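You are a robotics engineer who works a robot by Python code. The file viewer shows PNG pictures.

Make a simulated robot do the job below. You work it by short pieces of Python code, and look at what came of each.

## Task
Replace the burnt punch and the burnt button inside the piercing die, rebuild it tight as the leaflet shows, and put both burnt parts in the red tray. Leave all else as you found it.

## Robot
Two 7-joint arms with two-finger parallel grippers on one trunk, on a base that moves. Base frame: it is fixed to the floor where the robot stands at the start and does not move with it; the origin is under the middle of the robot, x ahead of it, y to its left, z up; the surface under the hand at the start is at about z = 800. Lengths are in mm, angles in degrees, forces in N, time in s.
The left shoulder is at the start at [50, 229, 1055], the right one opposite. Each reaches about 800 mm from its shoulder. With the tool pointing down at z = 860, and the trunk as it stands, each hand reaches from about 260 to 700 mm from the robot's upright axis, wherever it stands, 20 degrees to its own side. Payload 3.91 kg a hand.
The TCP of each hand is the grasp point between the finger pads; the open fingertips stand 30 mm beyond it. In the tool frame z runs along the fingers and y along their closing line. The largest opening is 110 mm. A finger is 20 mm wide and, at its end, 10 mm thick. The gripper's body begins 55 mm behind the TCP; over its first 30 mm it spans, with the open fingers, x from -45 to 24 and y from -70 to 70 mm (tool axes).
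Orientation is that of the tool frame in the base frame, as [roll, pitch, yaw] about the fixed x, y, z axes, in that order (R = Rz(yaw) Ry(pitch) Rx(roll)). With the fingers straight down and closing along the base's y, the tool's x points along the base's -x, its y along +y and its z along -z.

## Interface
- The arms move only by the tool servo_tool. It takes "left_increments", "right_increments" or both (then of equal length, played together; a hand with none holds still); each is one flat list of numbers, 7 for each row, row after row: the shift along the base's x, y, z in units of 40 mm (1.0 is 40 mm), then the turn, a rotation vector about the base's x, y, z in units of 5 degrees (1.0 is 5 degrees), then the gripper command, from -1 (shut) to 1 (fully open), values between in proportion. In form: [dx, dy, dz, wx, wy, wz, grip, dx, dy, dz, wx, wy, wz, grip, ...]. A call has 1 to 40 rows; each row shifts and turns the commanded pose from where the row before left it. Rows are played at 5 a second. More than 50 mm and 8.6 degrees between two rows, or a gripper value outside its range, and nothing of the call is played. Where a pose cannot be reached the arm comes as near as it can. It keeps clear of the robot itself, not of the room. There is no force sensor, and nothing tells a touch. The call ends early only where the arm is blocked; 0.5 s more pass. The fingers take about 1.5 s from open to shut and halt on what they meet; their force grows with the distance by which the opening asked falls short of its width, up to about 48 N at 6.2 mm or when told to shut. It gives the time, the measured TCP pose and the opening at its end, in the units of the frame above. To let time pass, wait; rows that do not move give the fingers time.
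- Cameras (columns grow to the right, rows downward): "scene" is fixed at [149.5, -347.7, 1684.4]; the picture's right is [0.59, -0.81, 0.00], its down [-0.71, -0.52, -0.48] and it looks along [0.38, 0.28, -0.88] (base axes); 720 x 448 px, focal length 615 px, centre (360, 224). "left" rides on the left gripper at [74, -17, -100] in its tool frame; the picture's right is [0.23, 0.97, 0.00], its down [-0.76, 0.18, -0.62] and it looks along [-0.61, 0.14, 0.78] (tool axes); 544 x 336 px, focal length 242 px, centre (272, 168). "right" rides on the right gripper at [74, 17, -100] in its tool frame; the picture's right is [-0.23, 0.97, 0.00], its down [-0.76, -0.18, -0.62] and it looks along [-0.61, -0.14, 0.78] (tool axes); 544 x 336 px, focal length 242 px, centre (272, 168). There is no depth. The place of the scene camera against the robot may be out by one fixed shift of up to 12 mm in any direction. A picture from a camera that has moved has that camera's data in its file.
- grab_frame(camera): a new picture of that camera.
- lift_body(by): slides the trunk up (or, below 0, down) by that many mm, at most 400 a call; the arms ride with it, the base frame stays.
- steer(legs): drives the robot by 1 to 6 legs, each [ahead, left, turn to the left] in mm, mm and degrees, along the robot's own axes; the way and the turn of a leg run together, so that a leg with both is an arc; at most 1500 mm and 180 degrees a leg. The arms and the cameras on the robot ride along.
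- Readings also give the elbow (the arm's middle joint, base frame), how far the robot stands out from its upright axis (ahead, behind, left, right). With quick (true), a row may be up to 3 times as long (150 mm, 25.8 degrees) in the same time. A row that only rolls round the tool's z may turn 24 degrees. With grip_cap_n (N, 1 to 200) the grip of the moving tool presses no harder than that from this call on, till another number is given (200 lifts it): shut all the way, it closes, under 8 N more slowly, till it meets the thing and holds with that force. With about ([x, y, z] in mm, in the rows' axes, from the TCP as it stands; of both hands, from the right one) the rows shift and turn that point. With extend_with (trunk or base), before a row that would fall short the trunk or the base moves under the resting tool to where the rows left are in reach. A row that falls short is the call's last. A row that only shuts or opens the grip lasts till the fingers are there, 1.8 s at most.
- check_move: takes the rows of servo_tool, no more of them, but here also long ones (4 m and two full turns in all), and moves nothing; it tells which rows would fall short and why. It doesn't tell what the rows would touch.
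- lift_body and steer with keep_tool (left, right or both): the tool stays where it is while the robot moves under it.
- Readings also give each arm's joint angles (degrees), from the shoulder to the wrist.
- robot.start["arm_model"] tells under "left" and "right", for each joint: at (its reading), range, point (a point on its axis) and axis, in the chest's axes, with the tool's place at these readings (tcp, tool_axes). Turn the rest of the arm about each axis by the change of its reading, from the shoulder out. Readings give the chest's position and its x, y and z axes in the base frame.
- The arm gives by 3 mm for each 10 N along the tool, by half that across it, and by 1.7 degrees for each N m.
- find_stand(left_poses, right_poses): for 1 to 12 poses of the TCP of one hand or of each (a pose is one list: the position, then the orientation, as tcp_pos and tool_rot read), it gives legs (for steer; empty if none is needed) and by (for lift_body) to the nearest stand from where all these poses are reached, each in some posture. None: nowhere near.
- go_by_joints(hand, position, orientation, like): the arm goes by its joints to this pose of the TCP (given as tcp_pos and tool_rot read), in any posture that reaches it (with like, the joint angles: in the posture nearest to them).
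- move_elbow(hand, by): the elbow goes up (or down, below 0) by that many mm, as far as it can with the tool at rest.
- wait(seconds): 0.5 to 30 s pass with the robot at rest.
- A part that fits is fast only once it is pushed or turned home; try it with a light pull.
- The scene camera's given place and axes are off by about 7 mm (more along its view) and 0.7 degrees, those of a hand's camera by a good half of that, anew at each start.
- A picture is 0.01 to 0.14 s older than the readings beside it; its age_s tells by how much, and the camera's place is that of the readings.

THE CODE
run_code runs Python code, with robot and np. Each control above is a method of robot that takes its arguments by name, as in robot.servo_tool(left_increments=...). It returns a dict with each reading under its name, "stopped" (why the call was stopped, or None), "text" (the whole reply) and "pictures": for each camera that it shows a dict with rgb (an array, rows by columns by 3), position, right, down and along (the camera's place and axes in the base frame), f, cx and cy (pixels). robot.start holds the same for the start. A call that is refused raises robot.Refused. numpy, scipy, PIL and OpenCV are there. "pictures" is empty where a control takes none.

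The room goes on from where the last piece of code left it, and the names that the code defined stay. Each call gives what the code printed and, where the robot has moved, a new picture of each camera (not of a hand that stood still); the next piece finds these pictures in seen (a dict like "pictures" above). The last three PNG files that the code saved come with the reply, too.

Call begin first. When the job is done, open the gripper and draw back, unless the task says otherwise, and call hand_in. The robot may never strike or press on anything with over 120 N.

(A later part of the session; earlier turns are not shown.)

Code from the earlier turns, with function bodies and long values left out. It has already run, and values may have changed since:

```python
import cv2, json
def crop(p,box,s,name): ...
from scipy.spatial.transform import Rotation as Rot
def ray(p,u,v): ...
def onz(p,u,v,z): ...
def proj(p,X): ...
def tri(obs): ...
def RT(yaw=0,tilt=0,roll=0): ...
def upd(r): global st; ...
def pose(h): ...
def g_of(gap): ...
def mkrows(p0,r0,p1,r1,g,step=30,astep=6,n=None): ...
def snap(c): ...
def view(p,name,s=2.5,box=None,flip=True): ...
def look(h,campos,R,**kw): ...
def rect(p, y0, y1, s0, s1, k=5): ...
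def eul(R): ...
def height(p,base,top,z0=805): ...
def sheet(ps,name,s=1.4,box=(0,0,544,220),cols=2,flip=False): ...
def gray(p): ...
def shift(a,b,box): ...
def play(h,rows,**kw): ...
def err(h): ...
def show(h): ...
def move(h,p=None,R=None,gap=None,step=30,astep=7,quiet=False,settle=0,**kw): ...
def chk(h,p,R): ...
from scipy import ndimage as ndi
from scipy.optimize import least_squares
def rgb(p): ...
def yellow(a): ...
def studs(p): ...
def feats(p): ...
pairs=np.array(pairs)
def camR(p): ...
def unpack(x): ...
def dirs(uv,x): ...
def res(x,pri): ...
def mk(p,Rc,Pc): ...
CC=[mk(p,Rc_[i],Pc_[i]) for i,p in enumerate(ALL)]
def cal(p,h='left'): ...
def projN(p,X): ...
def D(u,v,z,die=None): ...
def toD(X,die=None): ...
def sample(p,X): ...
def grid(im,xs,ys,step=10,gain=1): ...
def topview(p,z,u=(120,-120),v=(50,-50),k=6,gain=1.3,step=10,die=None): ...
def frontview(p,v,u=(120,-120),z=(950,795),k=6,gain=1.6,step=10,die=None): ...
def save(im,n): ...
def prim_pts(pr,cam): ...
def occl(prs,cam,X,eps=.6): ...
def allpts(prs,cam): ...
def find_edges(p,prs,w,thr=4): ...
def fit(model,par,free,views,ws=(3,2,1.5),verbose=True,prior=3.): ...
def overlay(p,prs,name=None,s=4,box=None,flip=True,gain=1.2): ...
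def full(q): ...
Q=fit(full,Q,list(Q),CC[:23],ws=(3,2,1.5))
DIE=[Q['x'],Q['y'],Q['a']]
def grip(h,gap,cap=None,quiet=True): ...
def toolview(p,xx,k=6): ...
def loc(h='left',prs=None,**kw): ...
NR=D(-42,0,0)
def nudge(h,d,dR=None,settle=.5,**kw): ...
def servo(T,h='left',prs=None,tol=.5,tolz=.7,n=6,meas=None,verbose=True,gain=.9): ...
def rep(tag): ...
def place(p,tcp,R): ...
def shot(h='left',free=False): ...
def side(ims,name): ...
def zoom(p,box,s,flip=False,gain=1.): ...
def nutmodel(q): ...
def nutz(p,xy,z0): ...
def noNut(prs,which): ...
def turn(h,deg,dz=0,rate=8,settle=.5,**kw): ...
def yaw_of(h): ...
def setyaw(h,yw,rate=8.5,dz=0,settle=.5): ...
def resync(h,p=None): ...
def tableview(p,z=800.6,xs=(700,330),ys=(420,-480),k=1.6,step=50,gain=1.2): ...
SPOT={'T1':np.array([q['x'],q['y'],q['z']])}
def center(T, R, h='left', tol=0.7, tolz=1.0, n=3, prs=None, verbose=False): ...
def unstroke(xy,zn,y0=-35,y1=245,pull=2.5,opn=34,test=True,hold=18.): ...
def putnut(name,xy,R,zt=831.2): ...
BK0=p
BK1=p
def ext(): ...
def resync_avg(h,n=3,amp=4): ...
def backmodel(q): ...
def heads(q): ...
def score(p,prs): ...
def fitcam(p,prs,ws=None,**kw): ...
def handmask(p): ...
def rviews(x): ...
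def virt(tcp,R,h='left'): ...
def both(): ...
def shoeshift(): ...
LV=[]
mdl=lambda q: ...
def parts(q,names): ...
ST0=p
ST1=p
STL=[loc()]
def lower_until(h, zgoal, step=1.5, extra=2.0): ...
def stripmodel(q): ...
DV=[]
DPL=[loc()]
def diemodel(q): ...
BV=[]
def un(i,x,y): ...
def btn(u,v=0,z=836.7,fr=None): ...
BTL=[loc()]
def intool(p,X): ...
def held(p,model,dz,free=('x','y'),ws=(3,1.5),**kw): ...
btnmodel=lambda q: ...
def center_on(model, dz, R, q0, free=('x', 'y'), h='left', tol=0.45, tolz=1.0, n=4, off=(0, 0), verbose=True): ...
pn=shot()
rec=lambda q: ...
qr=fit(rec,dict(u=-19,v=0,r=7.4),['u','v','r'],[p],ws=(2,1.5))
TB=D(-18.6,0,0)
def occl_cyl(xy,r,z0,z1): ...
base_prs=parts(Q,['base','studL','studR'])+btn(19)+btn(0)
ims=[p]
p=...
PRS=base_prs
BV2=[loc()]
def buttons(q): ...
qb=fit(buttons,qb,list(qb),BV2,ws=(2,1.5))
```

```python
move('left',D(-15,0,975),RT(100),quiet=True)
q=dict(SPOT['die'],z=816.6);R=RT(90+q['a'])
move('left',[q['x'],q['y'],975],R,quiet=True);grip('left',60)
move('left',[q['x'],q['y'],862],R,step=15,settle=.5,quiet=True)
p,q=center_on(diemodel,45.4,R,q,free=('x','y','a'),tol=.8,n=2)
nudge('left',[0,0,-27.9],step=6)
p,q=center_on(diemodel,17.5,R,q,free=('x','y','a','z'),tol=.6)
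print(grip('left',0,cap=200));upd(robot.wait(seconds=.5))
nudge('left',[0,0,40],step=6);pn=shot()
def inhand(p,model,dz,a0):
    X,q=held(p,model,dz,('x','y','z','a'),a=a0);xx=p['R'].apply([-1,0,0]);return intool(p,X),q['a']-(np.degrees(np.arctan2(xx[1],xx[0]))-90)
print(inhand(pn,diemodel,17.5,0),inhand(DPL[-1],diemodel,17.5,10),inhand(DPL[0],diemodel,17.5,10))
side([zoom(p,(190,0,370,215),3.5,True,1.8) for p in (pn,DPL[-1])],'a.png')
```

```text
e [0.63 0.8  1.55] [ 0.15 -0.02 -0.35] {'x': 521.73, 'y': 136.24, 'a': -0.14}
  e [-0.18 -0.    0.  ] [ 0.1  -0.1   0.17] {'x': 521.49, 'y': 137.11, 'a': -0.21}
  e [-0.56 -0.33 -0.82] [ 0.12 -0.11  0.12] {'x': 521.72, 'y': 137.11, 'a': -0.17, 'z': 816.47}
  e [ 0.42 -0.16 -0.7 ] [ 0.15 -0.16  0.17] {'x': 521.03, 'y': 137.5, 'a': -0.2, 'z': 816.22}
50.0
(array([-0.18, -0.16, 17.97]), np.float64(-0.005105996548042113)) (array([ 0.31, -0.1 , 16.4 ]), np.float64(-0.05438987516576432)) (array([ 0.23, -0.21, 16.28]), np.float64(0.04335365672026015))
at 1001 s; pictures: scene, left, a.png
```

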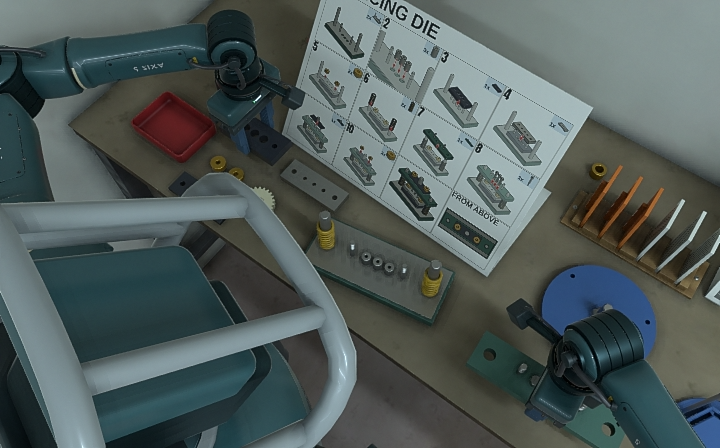

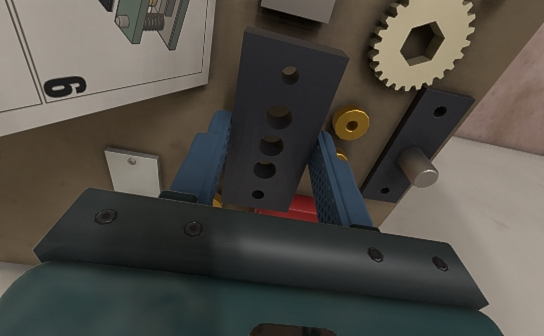

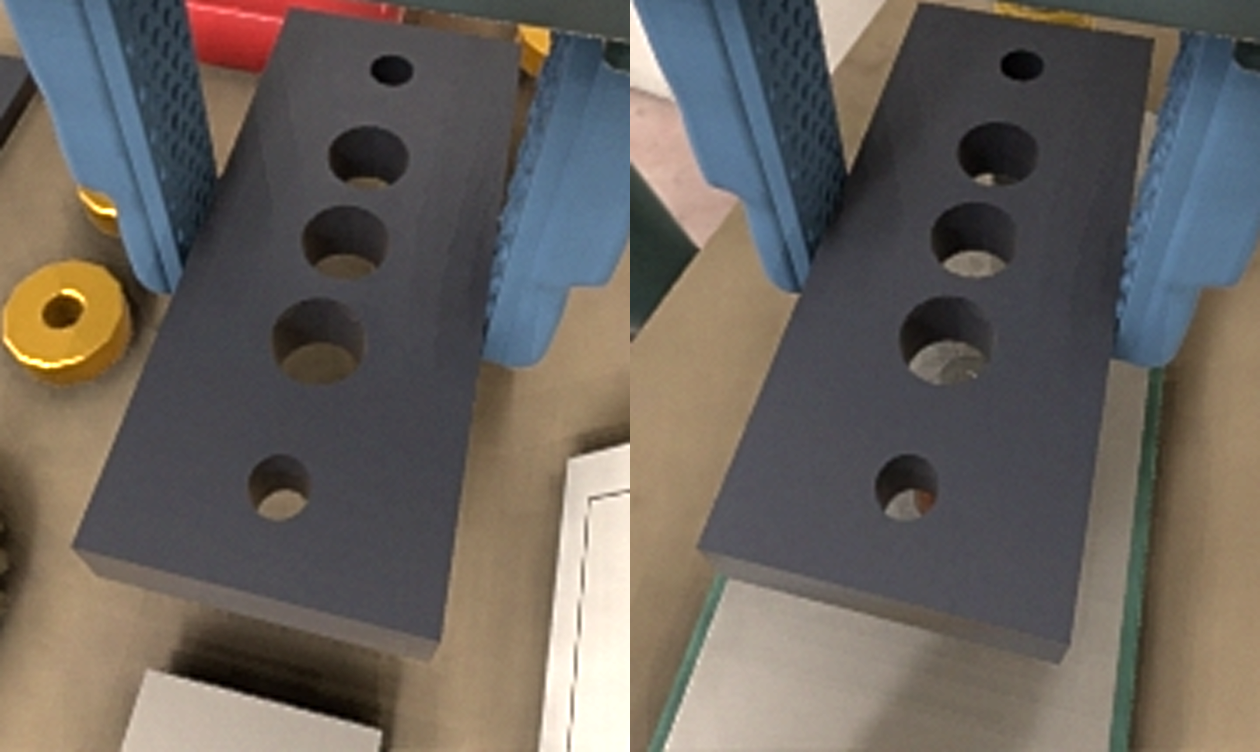

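```python
pts=[]
for i,j,a0,a1,b0,b1 in pairs[::3]:
    i=int(i);j=int(j)
    if np.linalg.norm(CC[i]['position']-CC[j]['position'])<70: continue
    X,e=tri([(CC[i],a0,a1),(CC[j],b0,b1)])
    if e[0]<.3 and abs(X[0]-567-(X[2]-800)*.538)<15 and -285<X[1]<125 and X[2]>805: pts.append(X)
pts=np.array(pts);f=lambda c:pts[:,0]-c[0]-c[1]*pts[:,1]-c[2]*(pts[:,2]-800)
so=least_squares(f,[567,0,.538],loss='cauchy',f_scale=.5);LP=so.x;print(len(pts),LP.round(4).tolist(),np.median(abs(so.fun)))
LN=np.array([1,-LP[1],-LP[2]]);LD=LP[0]-LP[2]*800
def backp(p,uv):
    d=np.c_[(uv[:,0]-p['cx'])/p['f'],(uv[:,1]-p['cy'])/p['f'],np.ones(len(uv))]@np.array([p['right'],p['down'],p['along']])
    t=(LD-LN@p['position'])/(d@LN);return p['position']+d*t[:,None],t
def leafmask(p):
    v,u=np.mgrid[0:336,0:544];X,t=backp(p,np.c_[u.ravel()+.5,v.ravel()+.5])
    m=((t>0)&(X[:,1]>-285)&(X[:,1]<125)&(X[:,2]>806)&(X[:,2]<1060)).reshape(336,544)&handmask(p);m[:,215:]=False if p['hand']=='left' else m[:,215:]
    return ndi.binary_erosion(m,iterations=6),X.reshape(336,544,3)
def leafpts(p,ref):
    m,X=leafmask(p);q=(projN(ref,X)-.5).astype(np.float32)
    w=cv2.remap(gray(ref),q[...,0],q[...,1],cv2.INTER_CUBIC);mr=cv2.remap(leafmask(ref)[0].astype(np.uint8),q[...,0],q[...,1],cv2.INTER_NEAREST)
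    m=m&(mr>0)
    if m.sum()<500: return np.zeros((0,3)),np.zeros((0,2))
    def nrm(g):
        g=np.log(np.clip(g,0,255)+10);g=cv2.GaussianBlur(g,(0,0),.7);return np.clip(128+110*(g-cv2.GaussianBlur(g,(0,0),6)),0,255).astype(np.uint8)
    a=nrm(w);b=nrm(gray(p));c=cv2.goodFeaturesToTrack(a,120,.05,6,mask=m.astype(np.uint8))
    if c is None: return np.zeros((0,3)),np.zeros((0,2))
    c2,ok,er=cv2.calcOpticalFlowPyrLK(a,b,c,None,winSize=(15,15),maxLevel=1);ok=ok[:,0]>0
    c=c[ok,0]+.5;c2=c2[ok,0]+.5
    return backp(p,c)[0],c2
def locL(p,refs,prs,verbose=False):
    x=np.zeros(6);M=camR(p);p['_m']=p.get('_m',handmask(p))
    ap=lambda x:mk(p,Rot.from_rotvec(x[3:],degrees=True).as_matrix()@M,p['position']+x[:3])
    r=[leafpts(p,rf) for rf in refs];XL=np.vstack([a for a,b in r]);UL=np.vstack([b for a,b in r])
    for w in (None,1.5,1.5):
        q=ap(x)
        if w: ok,o,n=find_edges(q,prs,w);X=allpts(prs,q['position'])[0][ok];o=o[ok];n=n[ok]
        else: X=np.zeros((0,3));o=n=np.zeros((0,2))
        def f(x):
            q=ap(x);e=np.r_[((projN(q,X)-o)*n).sum(1),(projN(q,XL)-UL).ravel()*.8]
            return np.r_[np.sign(e)*np.sqrt(np.log1p((e/(.4 if w else 1.))**2))*.4,x[:3]/1.5*.4,x[3:]/.08*.4]
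        so=least_squares(f,x);x=so.x
    q=ap(x);dR=Rot.from_rotvec(x[3:],degrees=True)
    q['tcp']=q['position']+dR.apply(p['tcp']-p['position']);q['R']=dR*p['R'];q['nfit']=(len(X),len(XL),round(float(np.median(abs(projN(q,XL)-UL))),2) if len(XL) else 0)
    return q
REF={'lo':[ST0,ST1],'hi':[BK0,LV[2]]}
Pb=parts(Q,['base'])
for nm,p in [('DV2',DV[2]),('BV3',BV[3]),('BV2_1',BV2[1]),('BTL0',BTL[0]),('BK1',BK1),('LV2',LV[2]),('DV1',DV[1])]:
    p0=place(p,p['read'],p['R']);q=locL(p0,REF['lo'],Pb);print(nm,q['tcp']-p['tcp'],q['nfit'],p['read']-p['tcp'])
for p in DPL+STL:
    p0=place(p,p['read'],p['R']);q=locL(p0,REF['lo'],Pb);print(toD(q['tcp']),q['nfit'],q['tcp']-p['tcp'])
```

```text
2828 [561.8537, 0.0382, 0.5743] 0.4419569539236843
DV2 [ 0.19 -0.09 -0.89] (37, 137, 0.07) [-0.73 -0.4  -1.38]
BV3 [-0.21  0.08 -0.29] (65, 128, 0.06) [-1.16 -0.88 -0.55]
BV2_1 [-0.21  0.1  -0.31] (58, 122, 0.06) [-0.72  0.03 -1.65]
BTL0 [-0.23  0.13 -0.17] (48, 104, 0.06) [-0.22 -0.13 -1.06]
BK1 [-0.08  0.87 -0.16] (29, 87, 0.05) [ 0.1   0.75 -0.46]
LV2 [ 0.13 -0.14 -0.05] (58, 82, 0.08) [-0.54 -1.42 -0.41]
DV1 [ 0.06 -0.    0.2 ] (78, 82, 0.08) [-0.32 -0.39 -0.43]
[  0.05  -0.04 853.2 ] (24, 111, 0.09) [ 0.22 -0.24 -0.94]
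[ -0.17   0.64 859.17] (22, 125, 0.08) [0.41 0.56 1.39]
[  0.35   0.7  868.73] (22, 130, 0.06) [0.03 0.78 0.64]
[  0.62   0.7  877.32] (24, 141, 0.06) [-0.63  0.73  0.45]
[  0.15   0.78 888.9 ] (17, 142, 0.06) [-0.32  0.76  0.61]
[  0.21  -0.02 898.42] (19, 132, 0.05) [0.57 1.42 0.22]
[  0.9    1.46 911.99] (13, 104, 0.06) [ 0.61 -0.22  0.38]
[  0.09   0.27 870.52] (23, 130, 0.07) [0.23 0.48 0.08]
[ -0.52   0.71 875.4 ] (25, 129, 0.06) [0.61 0.03 0.16]
[ -0.22   0.65 885.4 ] (30, 135, 0.05) [0.06 0.08 0.19]
[ -0.26   0.74 894.47] (27, 143, 0.04) [0.18 0.82 1.21]
[  0.78   0.87 900.75] (28, 131, 0.05) [-0.06  0.19  0.13]
[ -0.09   0.54 916.41] (30, 108, 0.08) [-0.13  0.89  0.35]
at 1001 s; pictures: none, as the robot has not moved
```

```python
USE={'refs':None}
_loc=loc
def loc(h='left',prs=None,**kw):
    if h=='left' and USE['refs']: return locL(shot(h),USE['refs'],prs or PRS)
    return _loc(h,prs,**kw)
USE['refs']=REF['lo']
RD=RT(99.95)
nudge('left',[0,0,100],step=15,settle=0)
TD=D(-.18,-.16,0)
move('left',[TD[0],TD[1],975],RD,step=20,quiet=True)
move('left',[TD[0],TD[1],915],RD,step=10,settle=.5,quiet=True)
def boxocc(l,w,z0,z1): return [('box',tuple(DIE),(-l,l,-w,w,z0,z1),'')]
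PRS=Pb+boxocc(57,26,880,899)
p=center([TD[0],TD[1],915],RD,tol=.6,verbose=True)
nudge('left',[0,0,-12],step=3)
PRS=Pb+boxocc(57,26,868,886)
p=center([TD[0],TD[1],903],RD,tol=.35,n=6,verbose=True)
print(inhand(p,diemodel,18,10))
save(zoom(p,(190,0,370,215),5,True,1.8),'a.png')
```

```text
e [-0.28 -0.75  1.22] [-0.3   0.41 -0.09] (13, 115, 0.05)
  e [-0.75 -0.42 -0.37] [-0.02 -0.07 -0.07] (13, 113, 0.05)
  e [-0.04 -0.31  0.01] [ 0.01 -0.07 -0.08] (13, 118, 0.06)
  e [0.27 0.34 0.38] [-0.02 -0.11 -0.09] (13, 124, 0.06)
  e [0.25 0.37 0.31] [-0.03 -0.1  -0.08] (13, 120, 0.05)
  e [ 0.14 -0.15 -0.28] [-0.03 -0.1  -0.09] (12, 123, 0.05)
(array([-0.22, -0.1 , 18.12]), np.float64(0.0047725637069024884))
at 1014 s; pictures: scene, left, a.png
```

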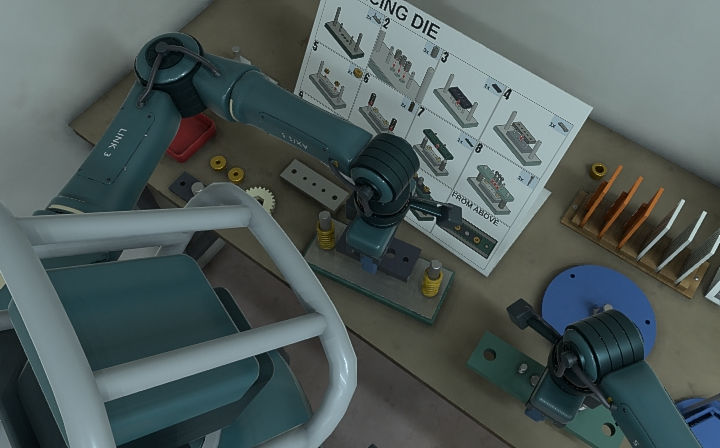

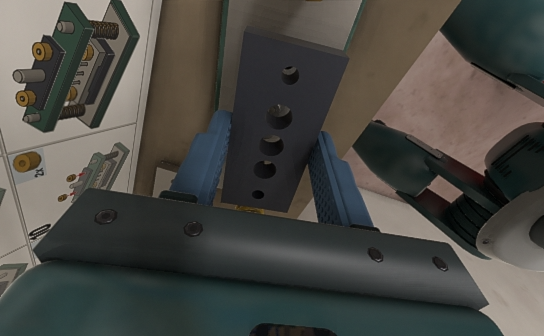

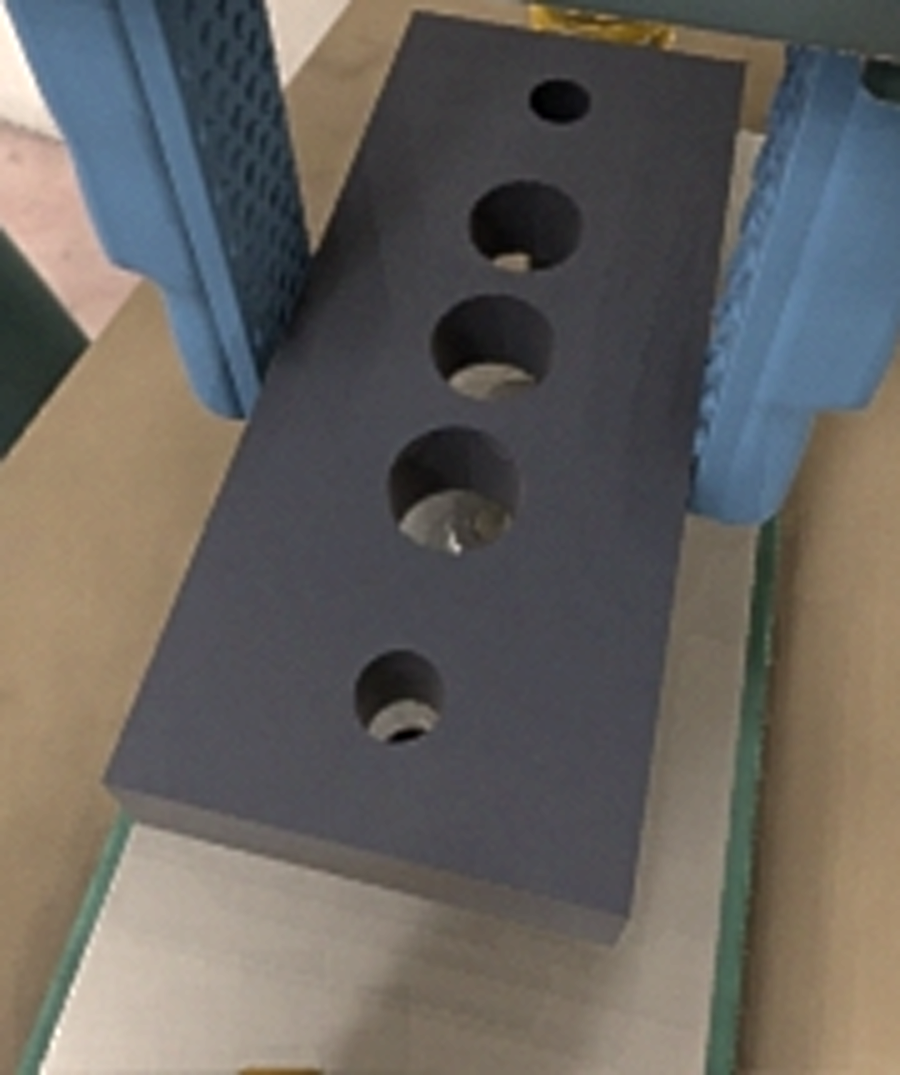

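```python
def descend(T,zgoal,step=2.,h='left',prsf=None,corr=.5,dead=.35,chk=None,verbose=True,rate=1.5):
    global PRS
    p=loc(h);zs=[p['tcp'][2]];log=[p]
    while zs[-1]>zgoal+.6:
        e=(np.array(T)-p['tcp'])[:2];e=e*corr if np.hypot(*e)>dead else e*0
        d=min(step,max(zs[-1]-zgoal,1.))
        nudge(h,[e[0],e[1],-d],step=rate)
        if prsf: PRS=prsf(zs[-1]-d)
        p=loc(h);zs.append(p['tcp'][2]);log.append(p)
        if verbose: print('  ',toD(p['tcp'])-toD(np.array([T[0],T[1],0])),p['nfit'],chk(p) if chk else '')
        if len(zs)>2 and zs[-3]-zs[-1]<.35*2*min(step,d): print('  no longer sinking');break
    return log
pf=lambda z:Pb+boxocc(57,26,z-35,z-17)
ck=lambda p:inhand(p,diemodel,18,10)[0]
lg=descend(TD,892,1.6,prsf=pf,chk=ck)
if lg[-1]['tcp'][2]<893.5: lg+=descend(TD,873,4,prsf=pf,chk=ck)
side([zoom(p,(190,0,370,215),3.5,True,1.8) for p in (lg[6],lg[-1])],'a.png')
```

```text
[  0.72   0.07 901.86] (12, 114, 0.05) [-0.25 -0.1  18.16]
   [ -0.04  -0.24 900.04] (13, 120, 0.05) [-0.29 -0.09 18.17]
   [ -0.54   0.35 898.77] (13, 131, 0.05) [-0.3  -0.09 18.2 ]
   [ -0.46  -0.58 897.32] (13, 126, 0.05) [-0.3  -0.09 18.17]
   [ -0.47  -0.   895.85] (13, 136, 0.05) [-0.29 -0.09 18.19]
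   [ -0.02   0.11 894.48] (12, 138, 0.05) [-0.29 -0.08 18.19]
   [ -0.42  -0.06 892.71] (12, 135, 0.05) [-0.29 -0.09 18.19]
   [  0.04   0.12 891.34] (12, 144, 0.04) [-0.3  -0.09 18.18]
   [  0.11   0.83 886.99] (12, 145, 0.05) [-0.25 -0.11 18.13]
   [ -0.38  -0.05 883.08] (12, 132, 0.05) [-0.2  -0.15 18.06]
   [  0.7    0.35 879.81] (25, 134, 0.05) [-0.18 -0.12 18.03]
   [  0.1   -0.53 875.83] (25, 132, 0.06) [-0.29 -0.12 18.13]
   [  0.38   0.38 872.89] (25, 132, 0.05) [-0.31 -0.11 18.15]
at 1029 s; pictures: scene, left, a.png
```

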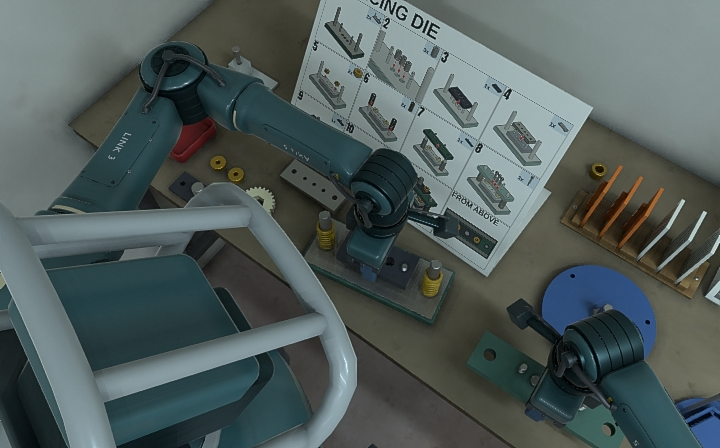

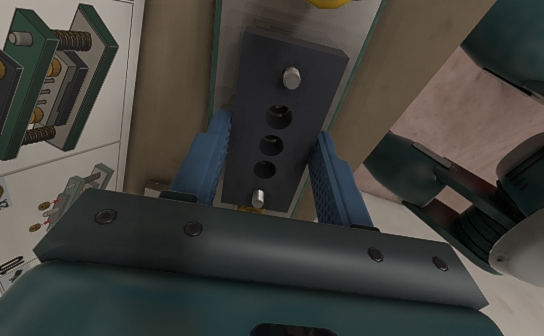

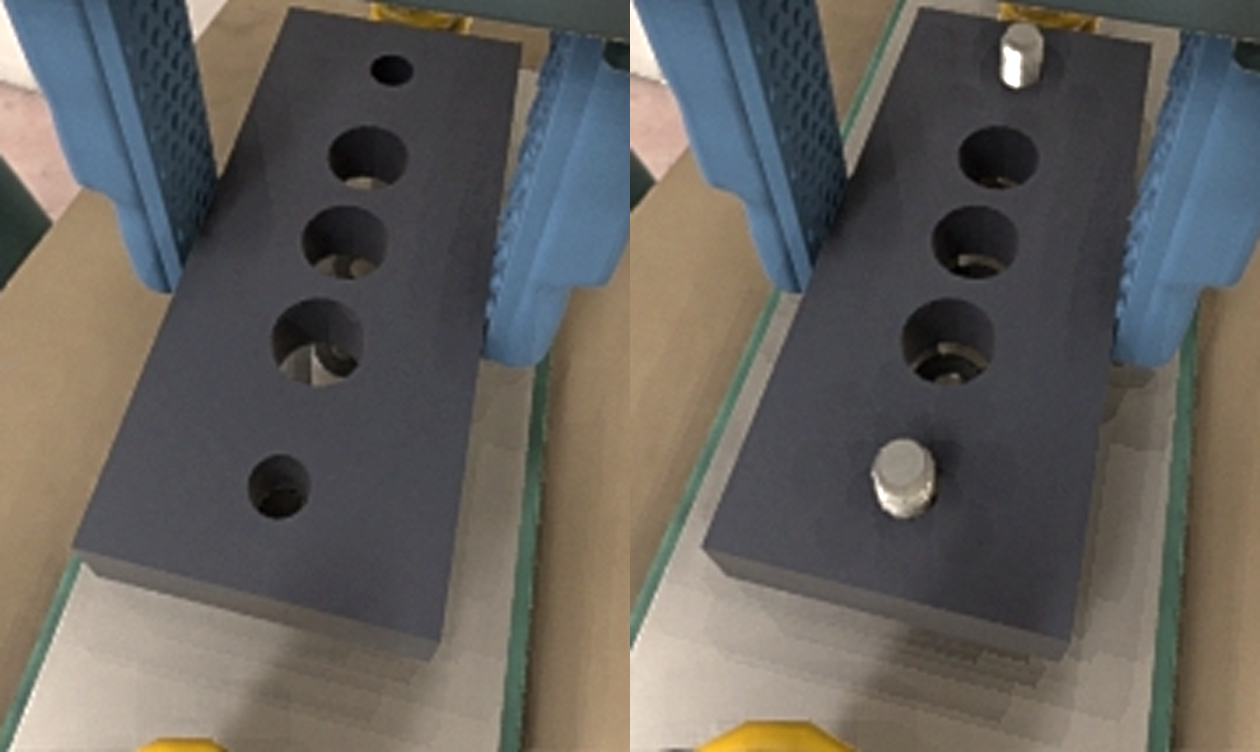

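```python
lg=descend(TD,866,1.4,prsf=pf,chk=ck)
if lg[-1]['tcp'][2]<867.5: lg+=descend(TD,853.5,3,prsf=pf,chk=ck)
side([zoom(p,(190,0,370,215),3.5,True,1.8) for p in (lg[-1],DPL[0])],'a.png')
```

```text
[  0.32  -0.51 871.52] (24, 141, 0.06) [-0.2  -0.12 18.03]
   [ -0.1    0.05 870.14] (24, 134, 0.05) [-0.09 -0.15 17.89]
   [  0.5   -0.46 868.32] (24, 140, 0.07) [-0.31 -0.09 18.14]
   [  0.21  -0.52 867.62] (24, 131, 0.06) [-0.11 -0.14 17.88]
   [ -0.24  -0.04 866.19] (25, 127, 0.06) [-0.09 -0.14 17.87]
   [ -0.45   0.59 863.3 ] (23, 129, 0.06) [-0.15 -0.13 17.98]
   [  0.6    0.56 860.24] (23, 117, 0.07) [-0.22 -0.1  18.09]
   [  0.21   0.29 857.44] (22, 119, 0.06) [-0.09 -0.1  17.99]
   [ -0.32   0.57 854.97] (21, 117, 0.07) [-0.17 -0.04 18.01]
   [  0.05   0.19 854.93] (22, 114, 0.07) [-0.11 -0.09 18.14]
   [  0.34   0.07 854.91] (23, 129, 0.07) [-0.04 -0.09 18.18]
  no longer sinking
at 1042 s; pictures: scene, left, a.png
```

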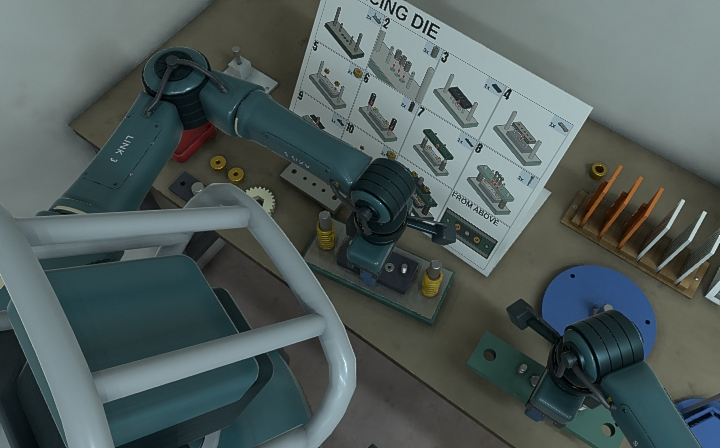

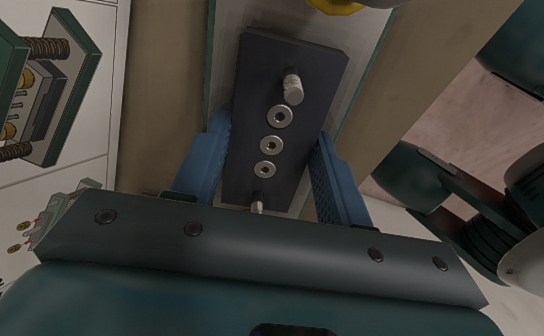

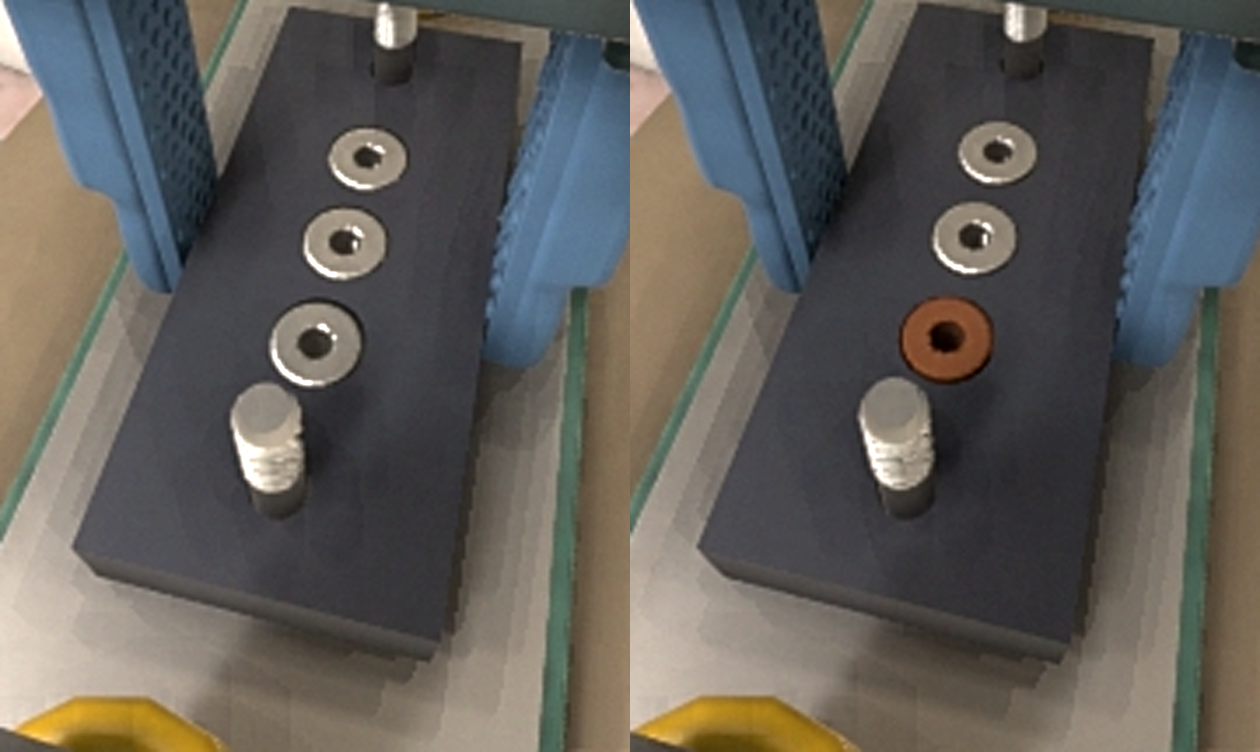

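```python
play('left',[[0,0,0,0,0,0,g_of(g)] for g in (44,47,50,53,56)]);grip('left',62);upd(robot.wait(seconds=.5))
PRS=parts(Q,['base','dieplate','studL','studR'])
nudge('left',[0,0,35],step=8);p=loc();resync('left',p)
qd=fit(diemodel,dict(x=DIE[0],y=DIE[1],a=9.95,z=836.7),['x','y','a','z'],[p],ws=(2,1.5));DPF=p
nudge('left',[0,0,85],step=20,settle=0)
q=dict(SPOT['strip']);R=RT(90+q['a'])
grip('left',52)
move('left',[q['x'],q['y'],975],R,quiet=True)
move('left',[q['x'],q['y'],860],R,step=15,settle=.5,quiet=True)
q['z']=813.9
p,q=center_on(stripmodel,46.1,R,q,free=('x','y','a'),tol=.8,n=2)
nudge('left',[0,0,-26.1],step=6)
p,q=center_on(stripmodel,20,R,q,free=('x','y','a','z'),tol=.6,tolz=.7)
print(grip('left',0));upd(robot.wait(seconds=.5))
nudge('left',[0,0,40],step=6);pn=shot()
print(inhand(pn,stripmodel,20,0),inhand(STL[-1],stripmodel,20,10),inhand(STL[0],stripmodel,20,10))
side([zoom(p,(190,0,370,215),3,True,1.5) for p in (DPF,pn,STL[-1])],'a.png')
```

```text
{'x': 463.53, 'y': -150.28, 'a': 10.08, 'z': 836.43} n 187 med 0.38
  e [ 0.15 -0.47  2.08] [ 0.25 -0.22  0.13] {'x': 522.14, 'y': 16.87, 'a': 0.08}
  e [0.72 0.31 0.14] [0.01 0.2  0.12] {'x': 522.71, 'y': 16.95, 'a': 0.15}
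  e [-0.09  1.02 -0.41] [-0.01  0.1   0.07] {'x': 521.89, 'y': 17.83, 'a': 0.16, 'z': 813.14}
  e [ 0.09  0.22 -0.14] [-0.01  0.09  0.08] {'x': 521.92, 'y': 17.77, 'a': 0.15, 'z': 813.65}
39.6
(array([-0.09, -0.2 , 20.1 ]), np.float64(0.13156225877957847)) (array([-0.57, -0.18, 20.36]), np.float64(0.09975278702411394)) (array([-0.66, -0.14, 20.49]), np.float64(0.07339649347792943))
at 1061 s; pictures: scene, left, a.png
```

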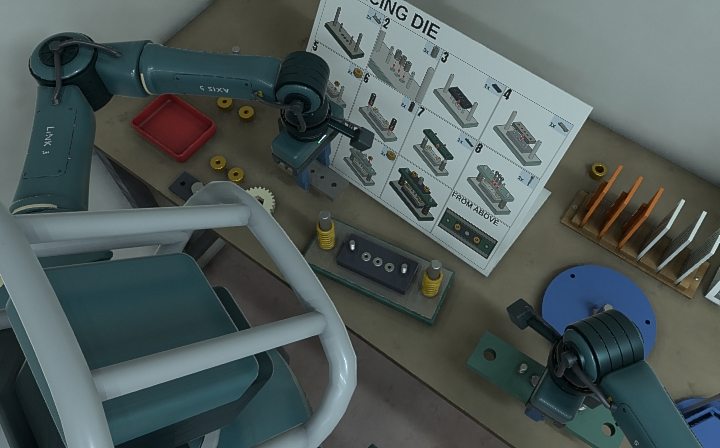

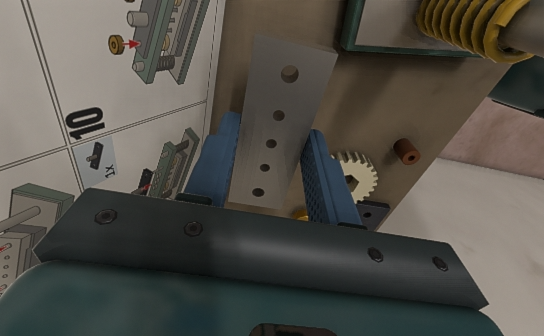

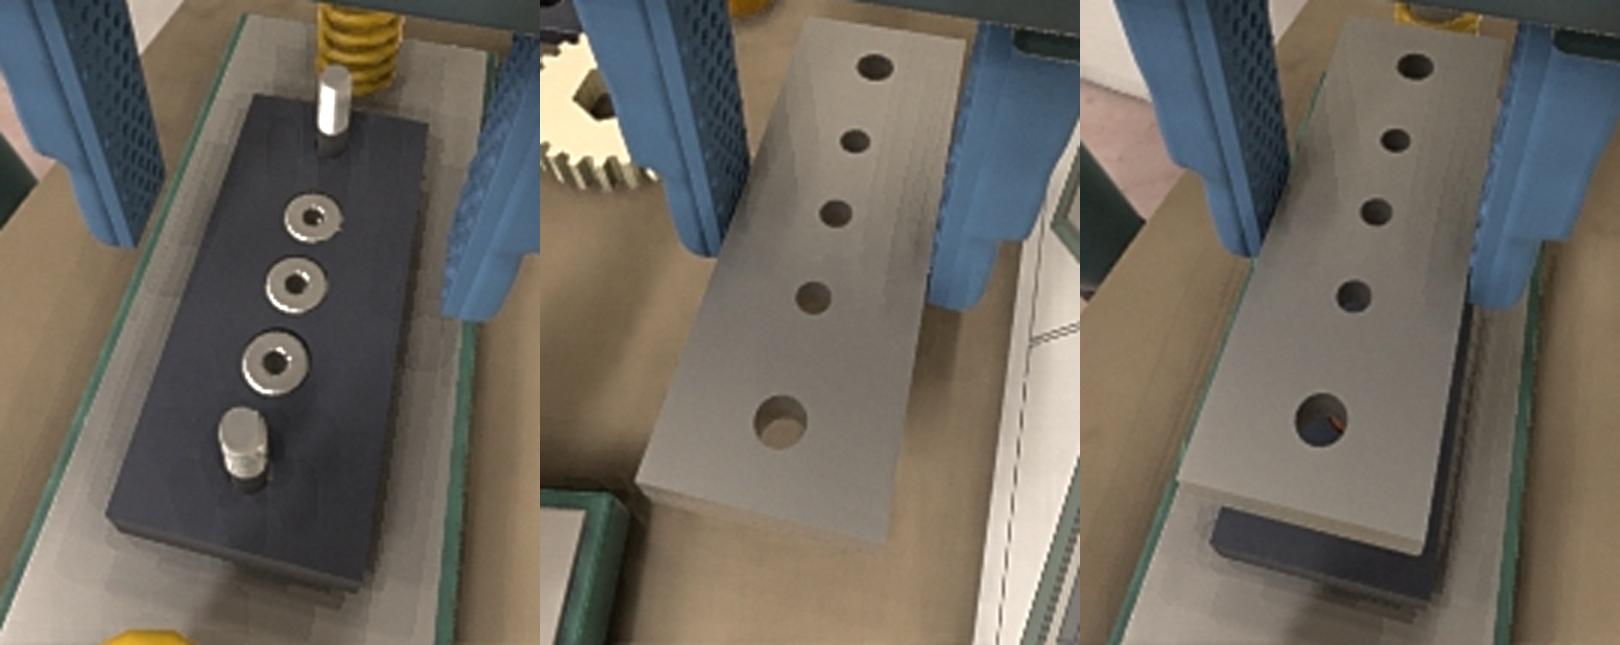

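```python
nudge('left',[0,0,100],step=15,settle=0)
TS=D(.2,-.05,0);RD=RT(99.85)
move('left',[TS[0],TS[1],975],RD,step=20,quiet=True)
move('left',[TS[0],TS[1],915],RD,step=10,settle=.5,quiet=True)
Pd=parts(Q,['base','dieplate'])
pf=lambda z:Pd+boxocc(57,21,z-35,z-19)
ck=lambda p:inhand(p,stripmodel,20,10)[0]
PRS=pf(915);p=center([TS[0],TS[1],915],RD,tol=.6,verbose=True)
nudge('left',[0,0,-12],step=3)
PRS=pf(903);p=center([TS[0],TS[1],903],RD,tol=.35,n=6,verbose=True)
lg=descend(TS,892,1.8,prsf=pf,chk=ck)
if lg[-1]['tcp'][2]<893.5: lg+=descend(TS,872,4,prsf=pf,chk=ck)
side([zoom(p,(190,0,370,215),3.5,True,1.5) for p in (lg[6],lg[-1])],'a.png')
```

```text
e [ 0.01 -0.12  0.52] [-0.17 -0.1   0.12] (56, 127, 0.05)
  e [-0.19 -0.45 -0.18] [-0.18 -0.06  0.14] (68, 118, 0.06)
  e [0.06 0.48 0.31] [-0.15 -0.04  0.16] (67, 124, 0.05)
  e [-0.03  0.06 -0.23] [-0.19 -0.07  0.13] (68, 117, 0.05)
   [  0.56   0.19 901.55] (68, 119, 0.05) [ 0.04 -0.22 19.89]
   [  0.25  -0.17 899.4 ] (69, 126, 0.06) [-0.02 -0.22 19.97]
   [  0.25   0.51 897.37] (68, 131, 0.06) [ 0.01 -0.22 19.95]
   [  0.25  -0.41 895.69] (67, 137, 0.05) [-0.03 -0.22 19.98]
   [  0.28  -0.73 893.76] (66, 131, 0.06) [-0.06 -0.21 20.05]
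   [  0.33  -0.56 892.41] (63, 135, 0.05) [-0.19 -0.18 20.25]
   [ -0.16  -0.02 888.54] (67, 136, 0.05) [-0.07 -0.19 20.03]
   [ -0.28   0.42 884.03] (66, 140, 0.06) [-0.13 -0.17 20.12]
   [ -0.13   0.45 880.2 ] (65, 135, 0.05) [-0.08 -0.18 20.08]
   [  0.32   0.01 875.77] (55, 146, 0.07) [ 0.08 -0.22 19.87]
   [ -0.06   0.45 871.94] (50, 127, 0.05) [-0.07 -0.18 20.08]
at 1084 s; pictures: scene, left, a.png
```

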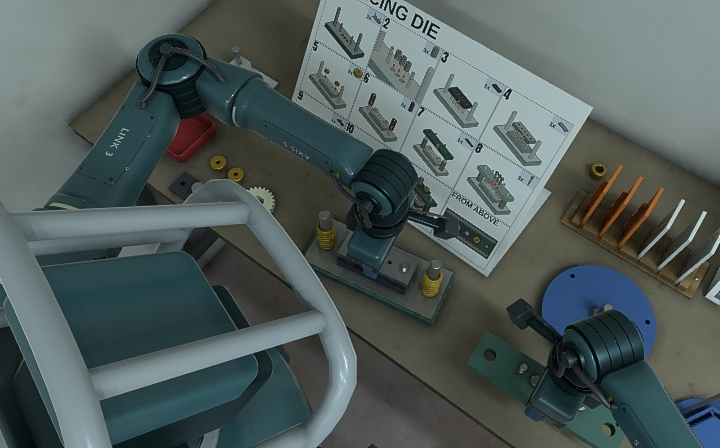

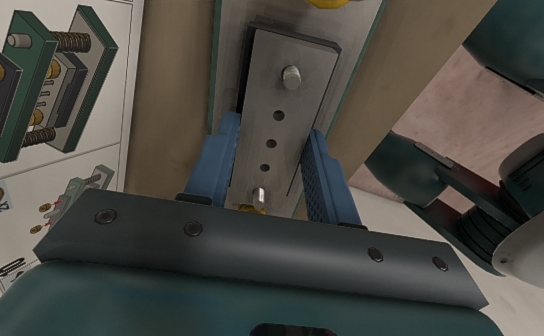

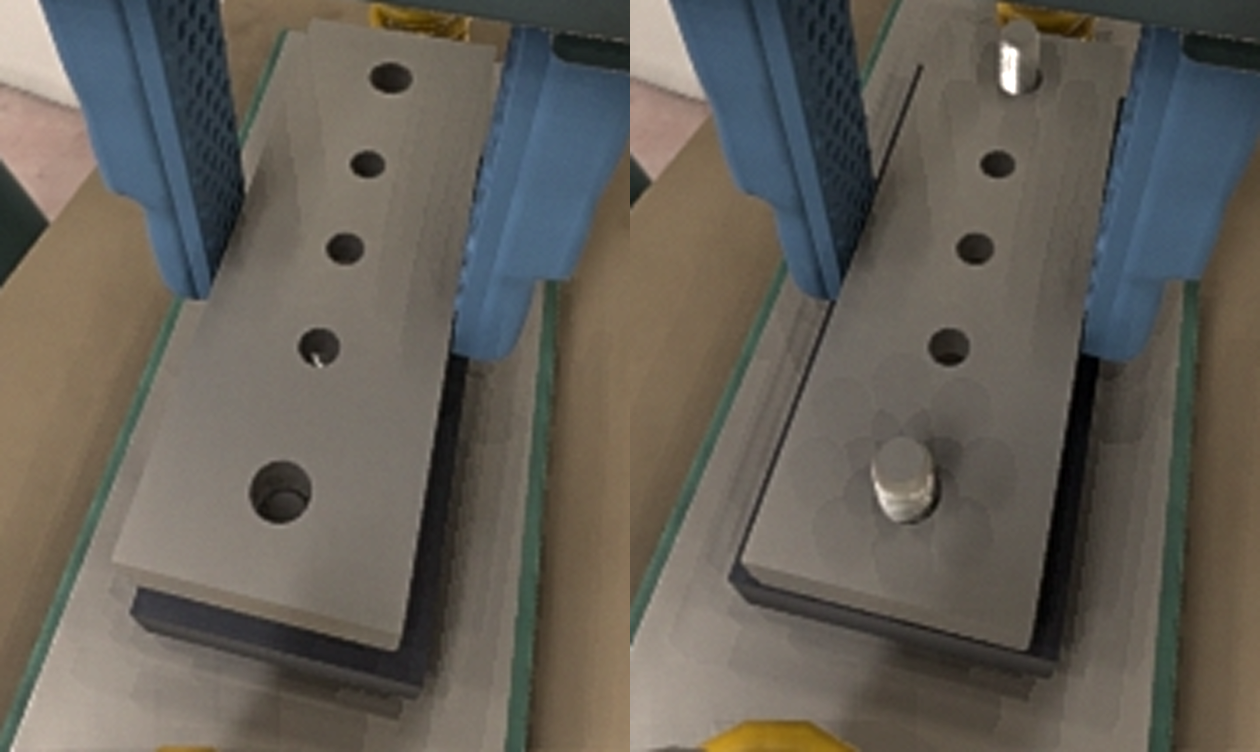

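```python
nudge('left',[-.4,0,-1.2],step=1);p=loc();print(toD(p['tcp']))
lg=descend(TS,869,1.2,prsf=pf,chk=ck,dead=.25,corr=.6)
play('left',[[0,0,0,0,0,0,g_of(g)] for g in (34,37,40,43,46)]);grip('left',54);upd(robot.wait(seconds=.5))
PRS=Pd+boxocc(55.5,20,836.7,850.3)+parts(Q,['stripper','studL','studR'])[-2:]
nudge('left',[0,0,24],step=8);p=loc();resync('left',p);STF=p
for v in (p,locL(ST0,[ST1],PRS)):
    qs=fit(stripmodel,dict(x=DIE[0],y=DIE[1],a=9.95,z=850.3),['x','y','a','z'],[v],ws=(2,1.5));print(toD(np.array([qs['x'],qs['y'],qs['z']])))
side([zoom(v,(190,0,370,215),4,True,1.5) for v in (STF,ST0)],'a.png')
```

```text
[  0.18  -0.43 871.42]
   [  0.23  -0.19 870.33] (51, 132, 0.05) [-0.03 -0.22 20.04]
   [  0.02   0.01 870.31] (49, 131, 0.06) [-0.23 -0.15 20.31]
   [ -0.06   0.08 870.29] (49, 129, 0.05) [-0.23 -0.16 20.32]
  no longer sinking
{'x': 463.77, 'y': -149.97, 'a': 9.81, 'z': 850.06} n 182 med 0.15
[  0.37   0.22 850.06]
{'x': 463.61, 'y': -150.32, 'a': 9.98, 'z': 850.11} n 182 med 0.13
[  0.06   0.01 850.11]
at 1093 s; pictures: scene, left, a.png
```

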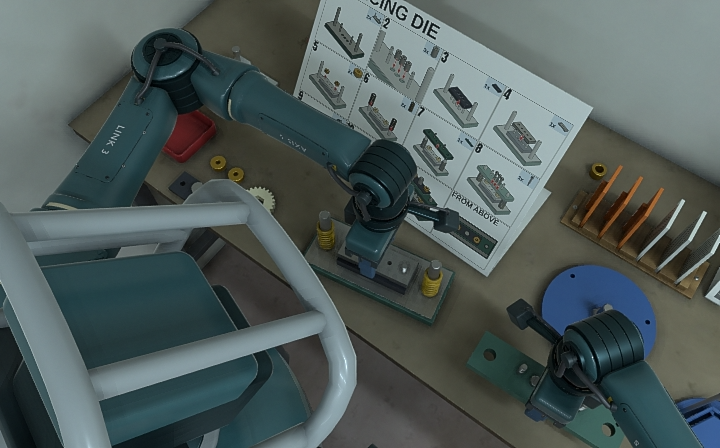

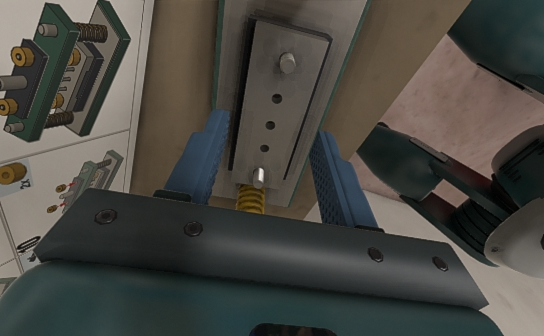

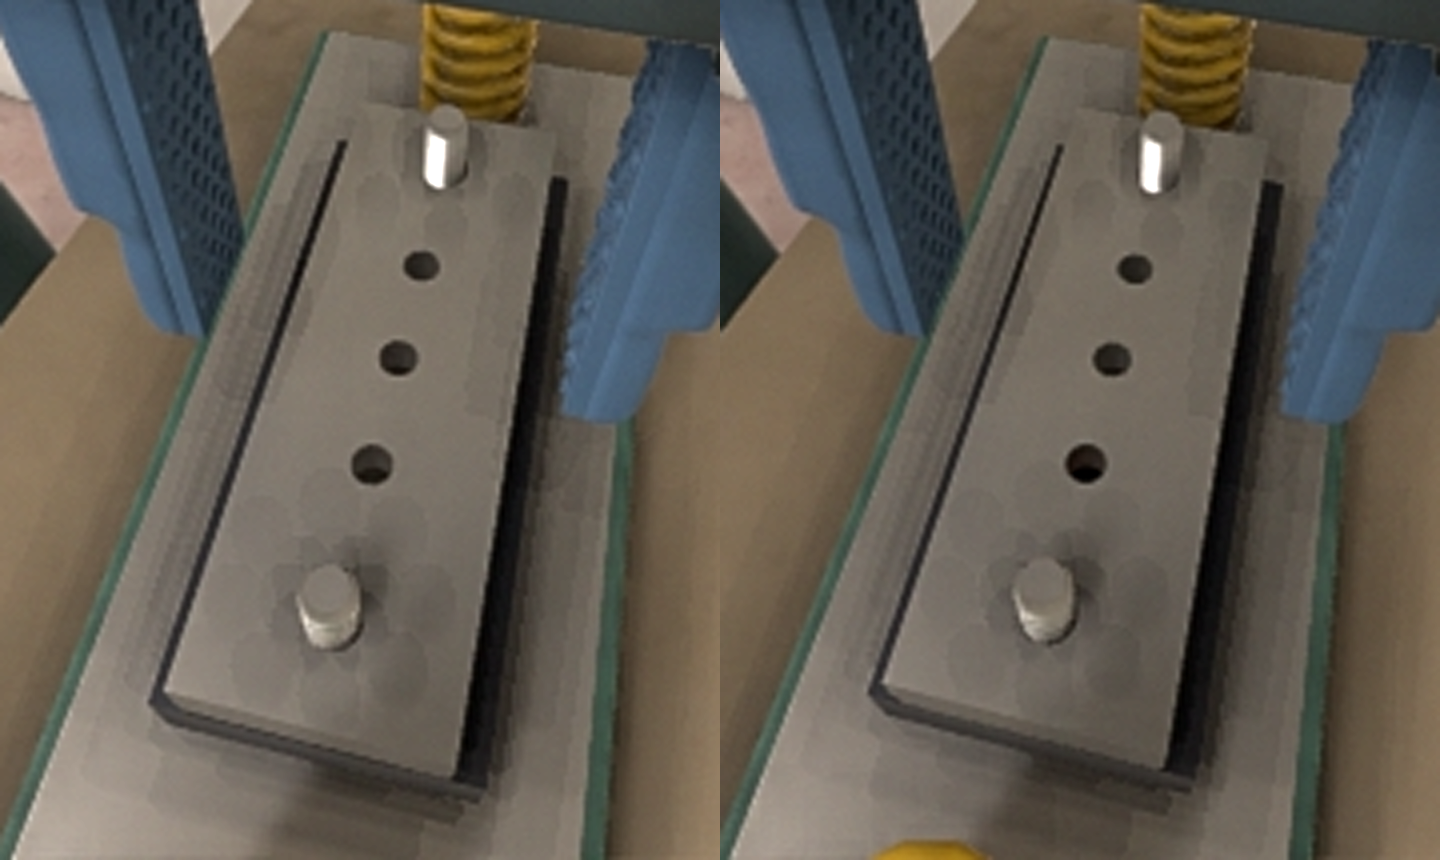

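```python
def nutmodel2(q):
    fr=(q['x'],q['y'],0);return [('cyl',fr,(0,0,12.75,q['z']-11,q['z']),'t'),('cyl',fr,(0,0,4.4,q['z']-.01,q['z']),'th')]
def picknut(name,R,hold=18.5):
    s=SPOT[name];q=dict(x=s[0],y=s[1],z=815.)
    move('left',[s[0],s[1],975],R,quiet=True);grip('left',36)
    move('left',[s[0],s[1],860],R,step=15,settle=.5,quiet=True)
    p,q=center_on(nutmodel2,45,R,q,tol=.8,n=2)
    nudge('left',[0,0,hold-45],step=6)
    p,q=center_on(nutmodel2,hold,R,q,free=('x','y','z'),tol=.5,tolz=.9)
    g=grip('left',0);upd(robot.wait(seconds=.5));pg=shot();dz=pg['tcp'][2]-815.
    nudge('left',[0,0,40],step=6);pn=shot()
    a=intool(pn,held(pn,nutmodel2,hold,('x','y','z'))[0]);b=intool(pn,held(pn,nutmodel2,hold)[0])
    print('gap',g,'dz by reading',round(dz,2),'in hand',a,b)
    nudge('left',[0,0,100],step=20,settle=0)
    return pn,a
nudge('left',[0,0,80],step=20,settle=0)
pn,ih=picknut('L2',RT(82))
def align_nut(xy,ztop_stud,ih,prs,R=RT(99.95),zsafe=975):
    global PRS
    T=np.array([xy[0],xy[1],0])-R.apply([ih[0],ih[1],0]);zh=ztop_stud+2.5+14+ih[2]
    move('left',[T[0],T[1],max(zsafe,zh+15)],R,step=25,quiet=True)
    move('left',[T[0],T[1],zh+10],R,step=10,settle=.5,quiet=True)
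    pf=lambda z:prs+occl_cyl(xy,14,z-ih[2]-15,z-ih[2]+1)
    PRS=pf(zh+10);center([T[0],T[1],zh+10],R,tol=.6,verbose=True)
    nudge('left',[0,0,-10],step=3)
    PRS=pf(zh);p=center([T[0],T[1],zh],R,tol=.4,n=6,verbose=True)
    return T,pf,p
Pl=parts(Q,['base','dieplate','stripper','studL'])
T,pf,p=align_nut(NR,865.5,ih,Pl)
side([overlay(pn,nutmodel2(held(pn,nutmodel2,18.5,('x','y','z'))[1]),box=(215,70,335,205),s=5),overlay(p,PRS,box=(215,70,335,205),s=5)],'a.png')
```

```text
e [-0.23  1.98 -0.4 ] [ 0.16 -0.11 -0.3 ] {'x': 460.21, 'y': 132.56}
  e [-0.07  0.25 -0.16] [-0.19  0.29  0.13] {'x': 460.1, 'y': 132.81}
  e [-0.79  0.87 -2.22] [-0.23  0.33  0.17] {'x': 460.34, 'y': 133.72, 'z': 814.06}
  e [ 0.55  0.3  -0.45] [ 0.06 -0.23 -0.3 ] {'x': 459.53, 'y': 133.41, 'z': 813.38}
  e [-0.72 -0.3   0.12] [ 0.01 -0.24  0.19] {'x': 460.73, 'y': 133.19, 'z': 813.88}
  e [ 0.46  0.54 -0.48] [-0.23  0.13  0.28] {'x': 459.49, 'y': 132.65, 'z': 812.97}
  e [-0.47 -0.8   1.07] [ 0.22  0.12 -0.05] {'x': 459.78, 'y': 131.69, 'z': 813.96}
gap 22.9 dz by reading 15.64 in hand [-0.35  0.08 18.49] [-0.4   0.07 18.5 ]
  e [ 0.83  0.47 -1.22] [-0.46 -0.26 -0.07] (171, 90, 0.07)
  e [ 0.3  -0.83 -0.68] [-0.06 -0.01 -0.06] (179, 92, 0.1)
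  e [0.09 0.55 0.23] [-0.06  0.   -0.05] (165, 90, 0.07)
  e [ 0.06 -0.59  0.19] [-0.07 -0.03 -0.04] (182, 86, 0.06)
  e [-0.05 -0.66  0.07] [-0.05 -0.03 -0.06] (180, 84, 0.07)
  e [ 0.28  0.45 -0.49] [-0.07 -0.02 -0.06] (181, 86, 0.06)
  e [-0.23  0.83  0.05] [-0.07 -0.05 -0.09] (181, 83, 0.06)
  e [ 0.21 -0.01  0.06] [-0.07 -0.04 -0.06] (179, 84, 0.06)
at 1124 s; pictures: scene, left, a.png
```

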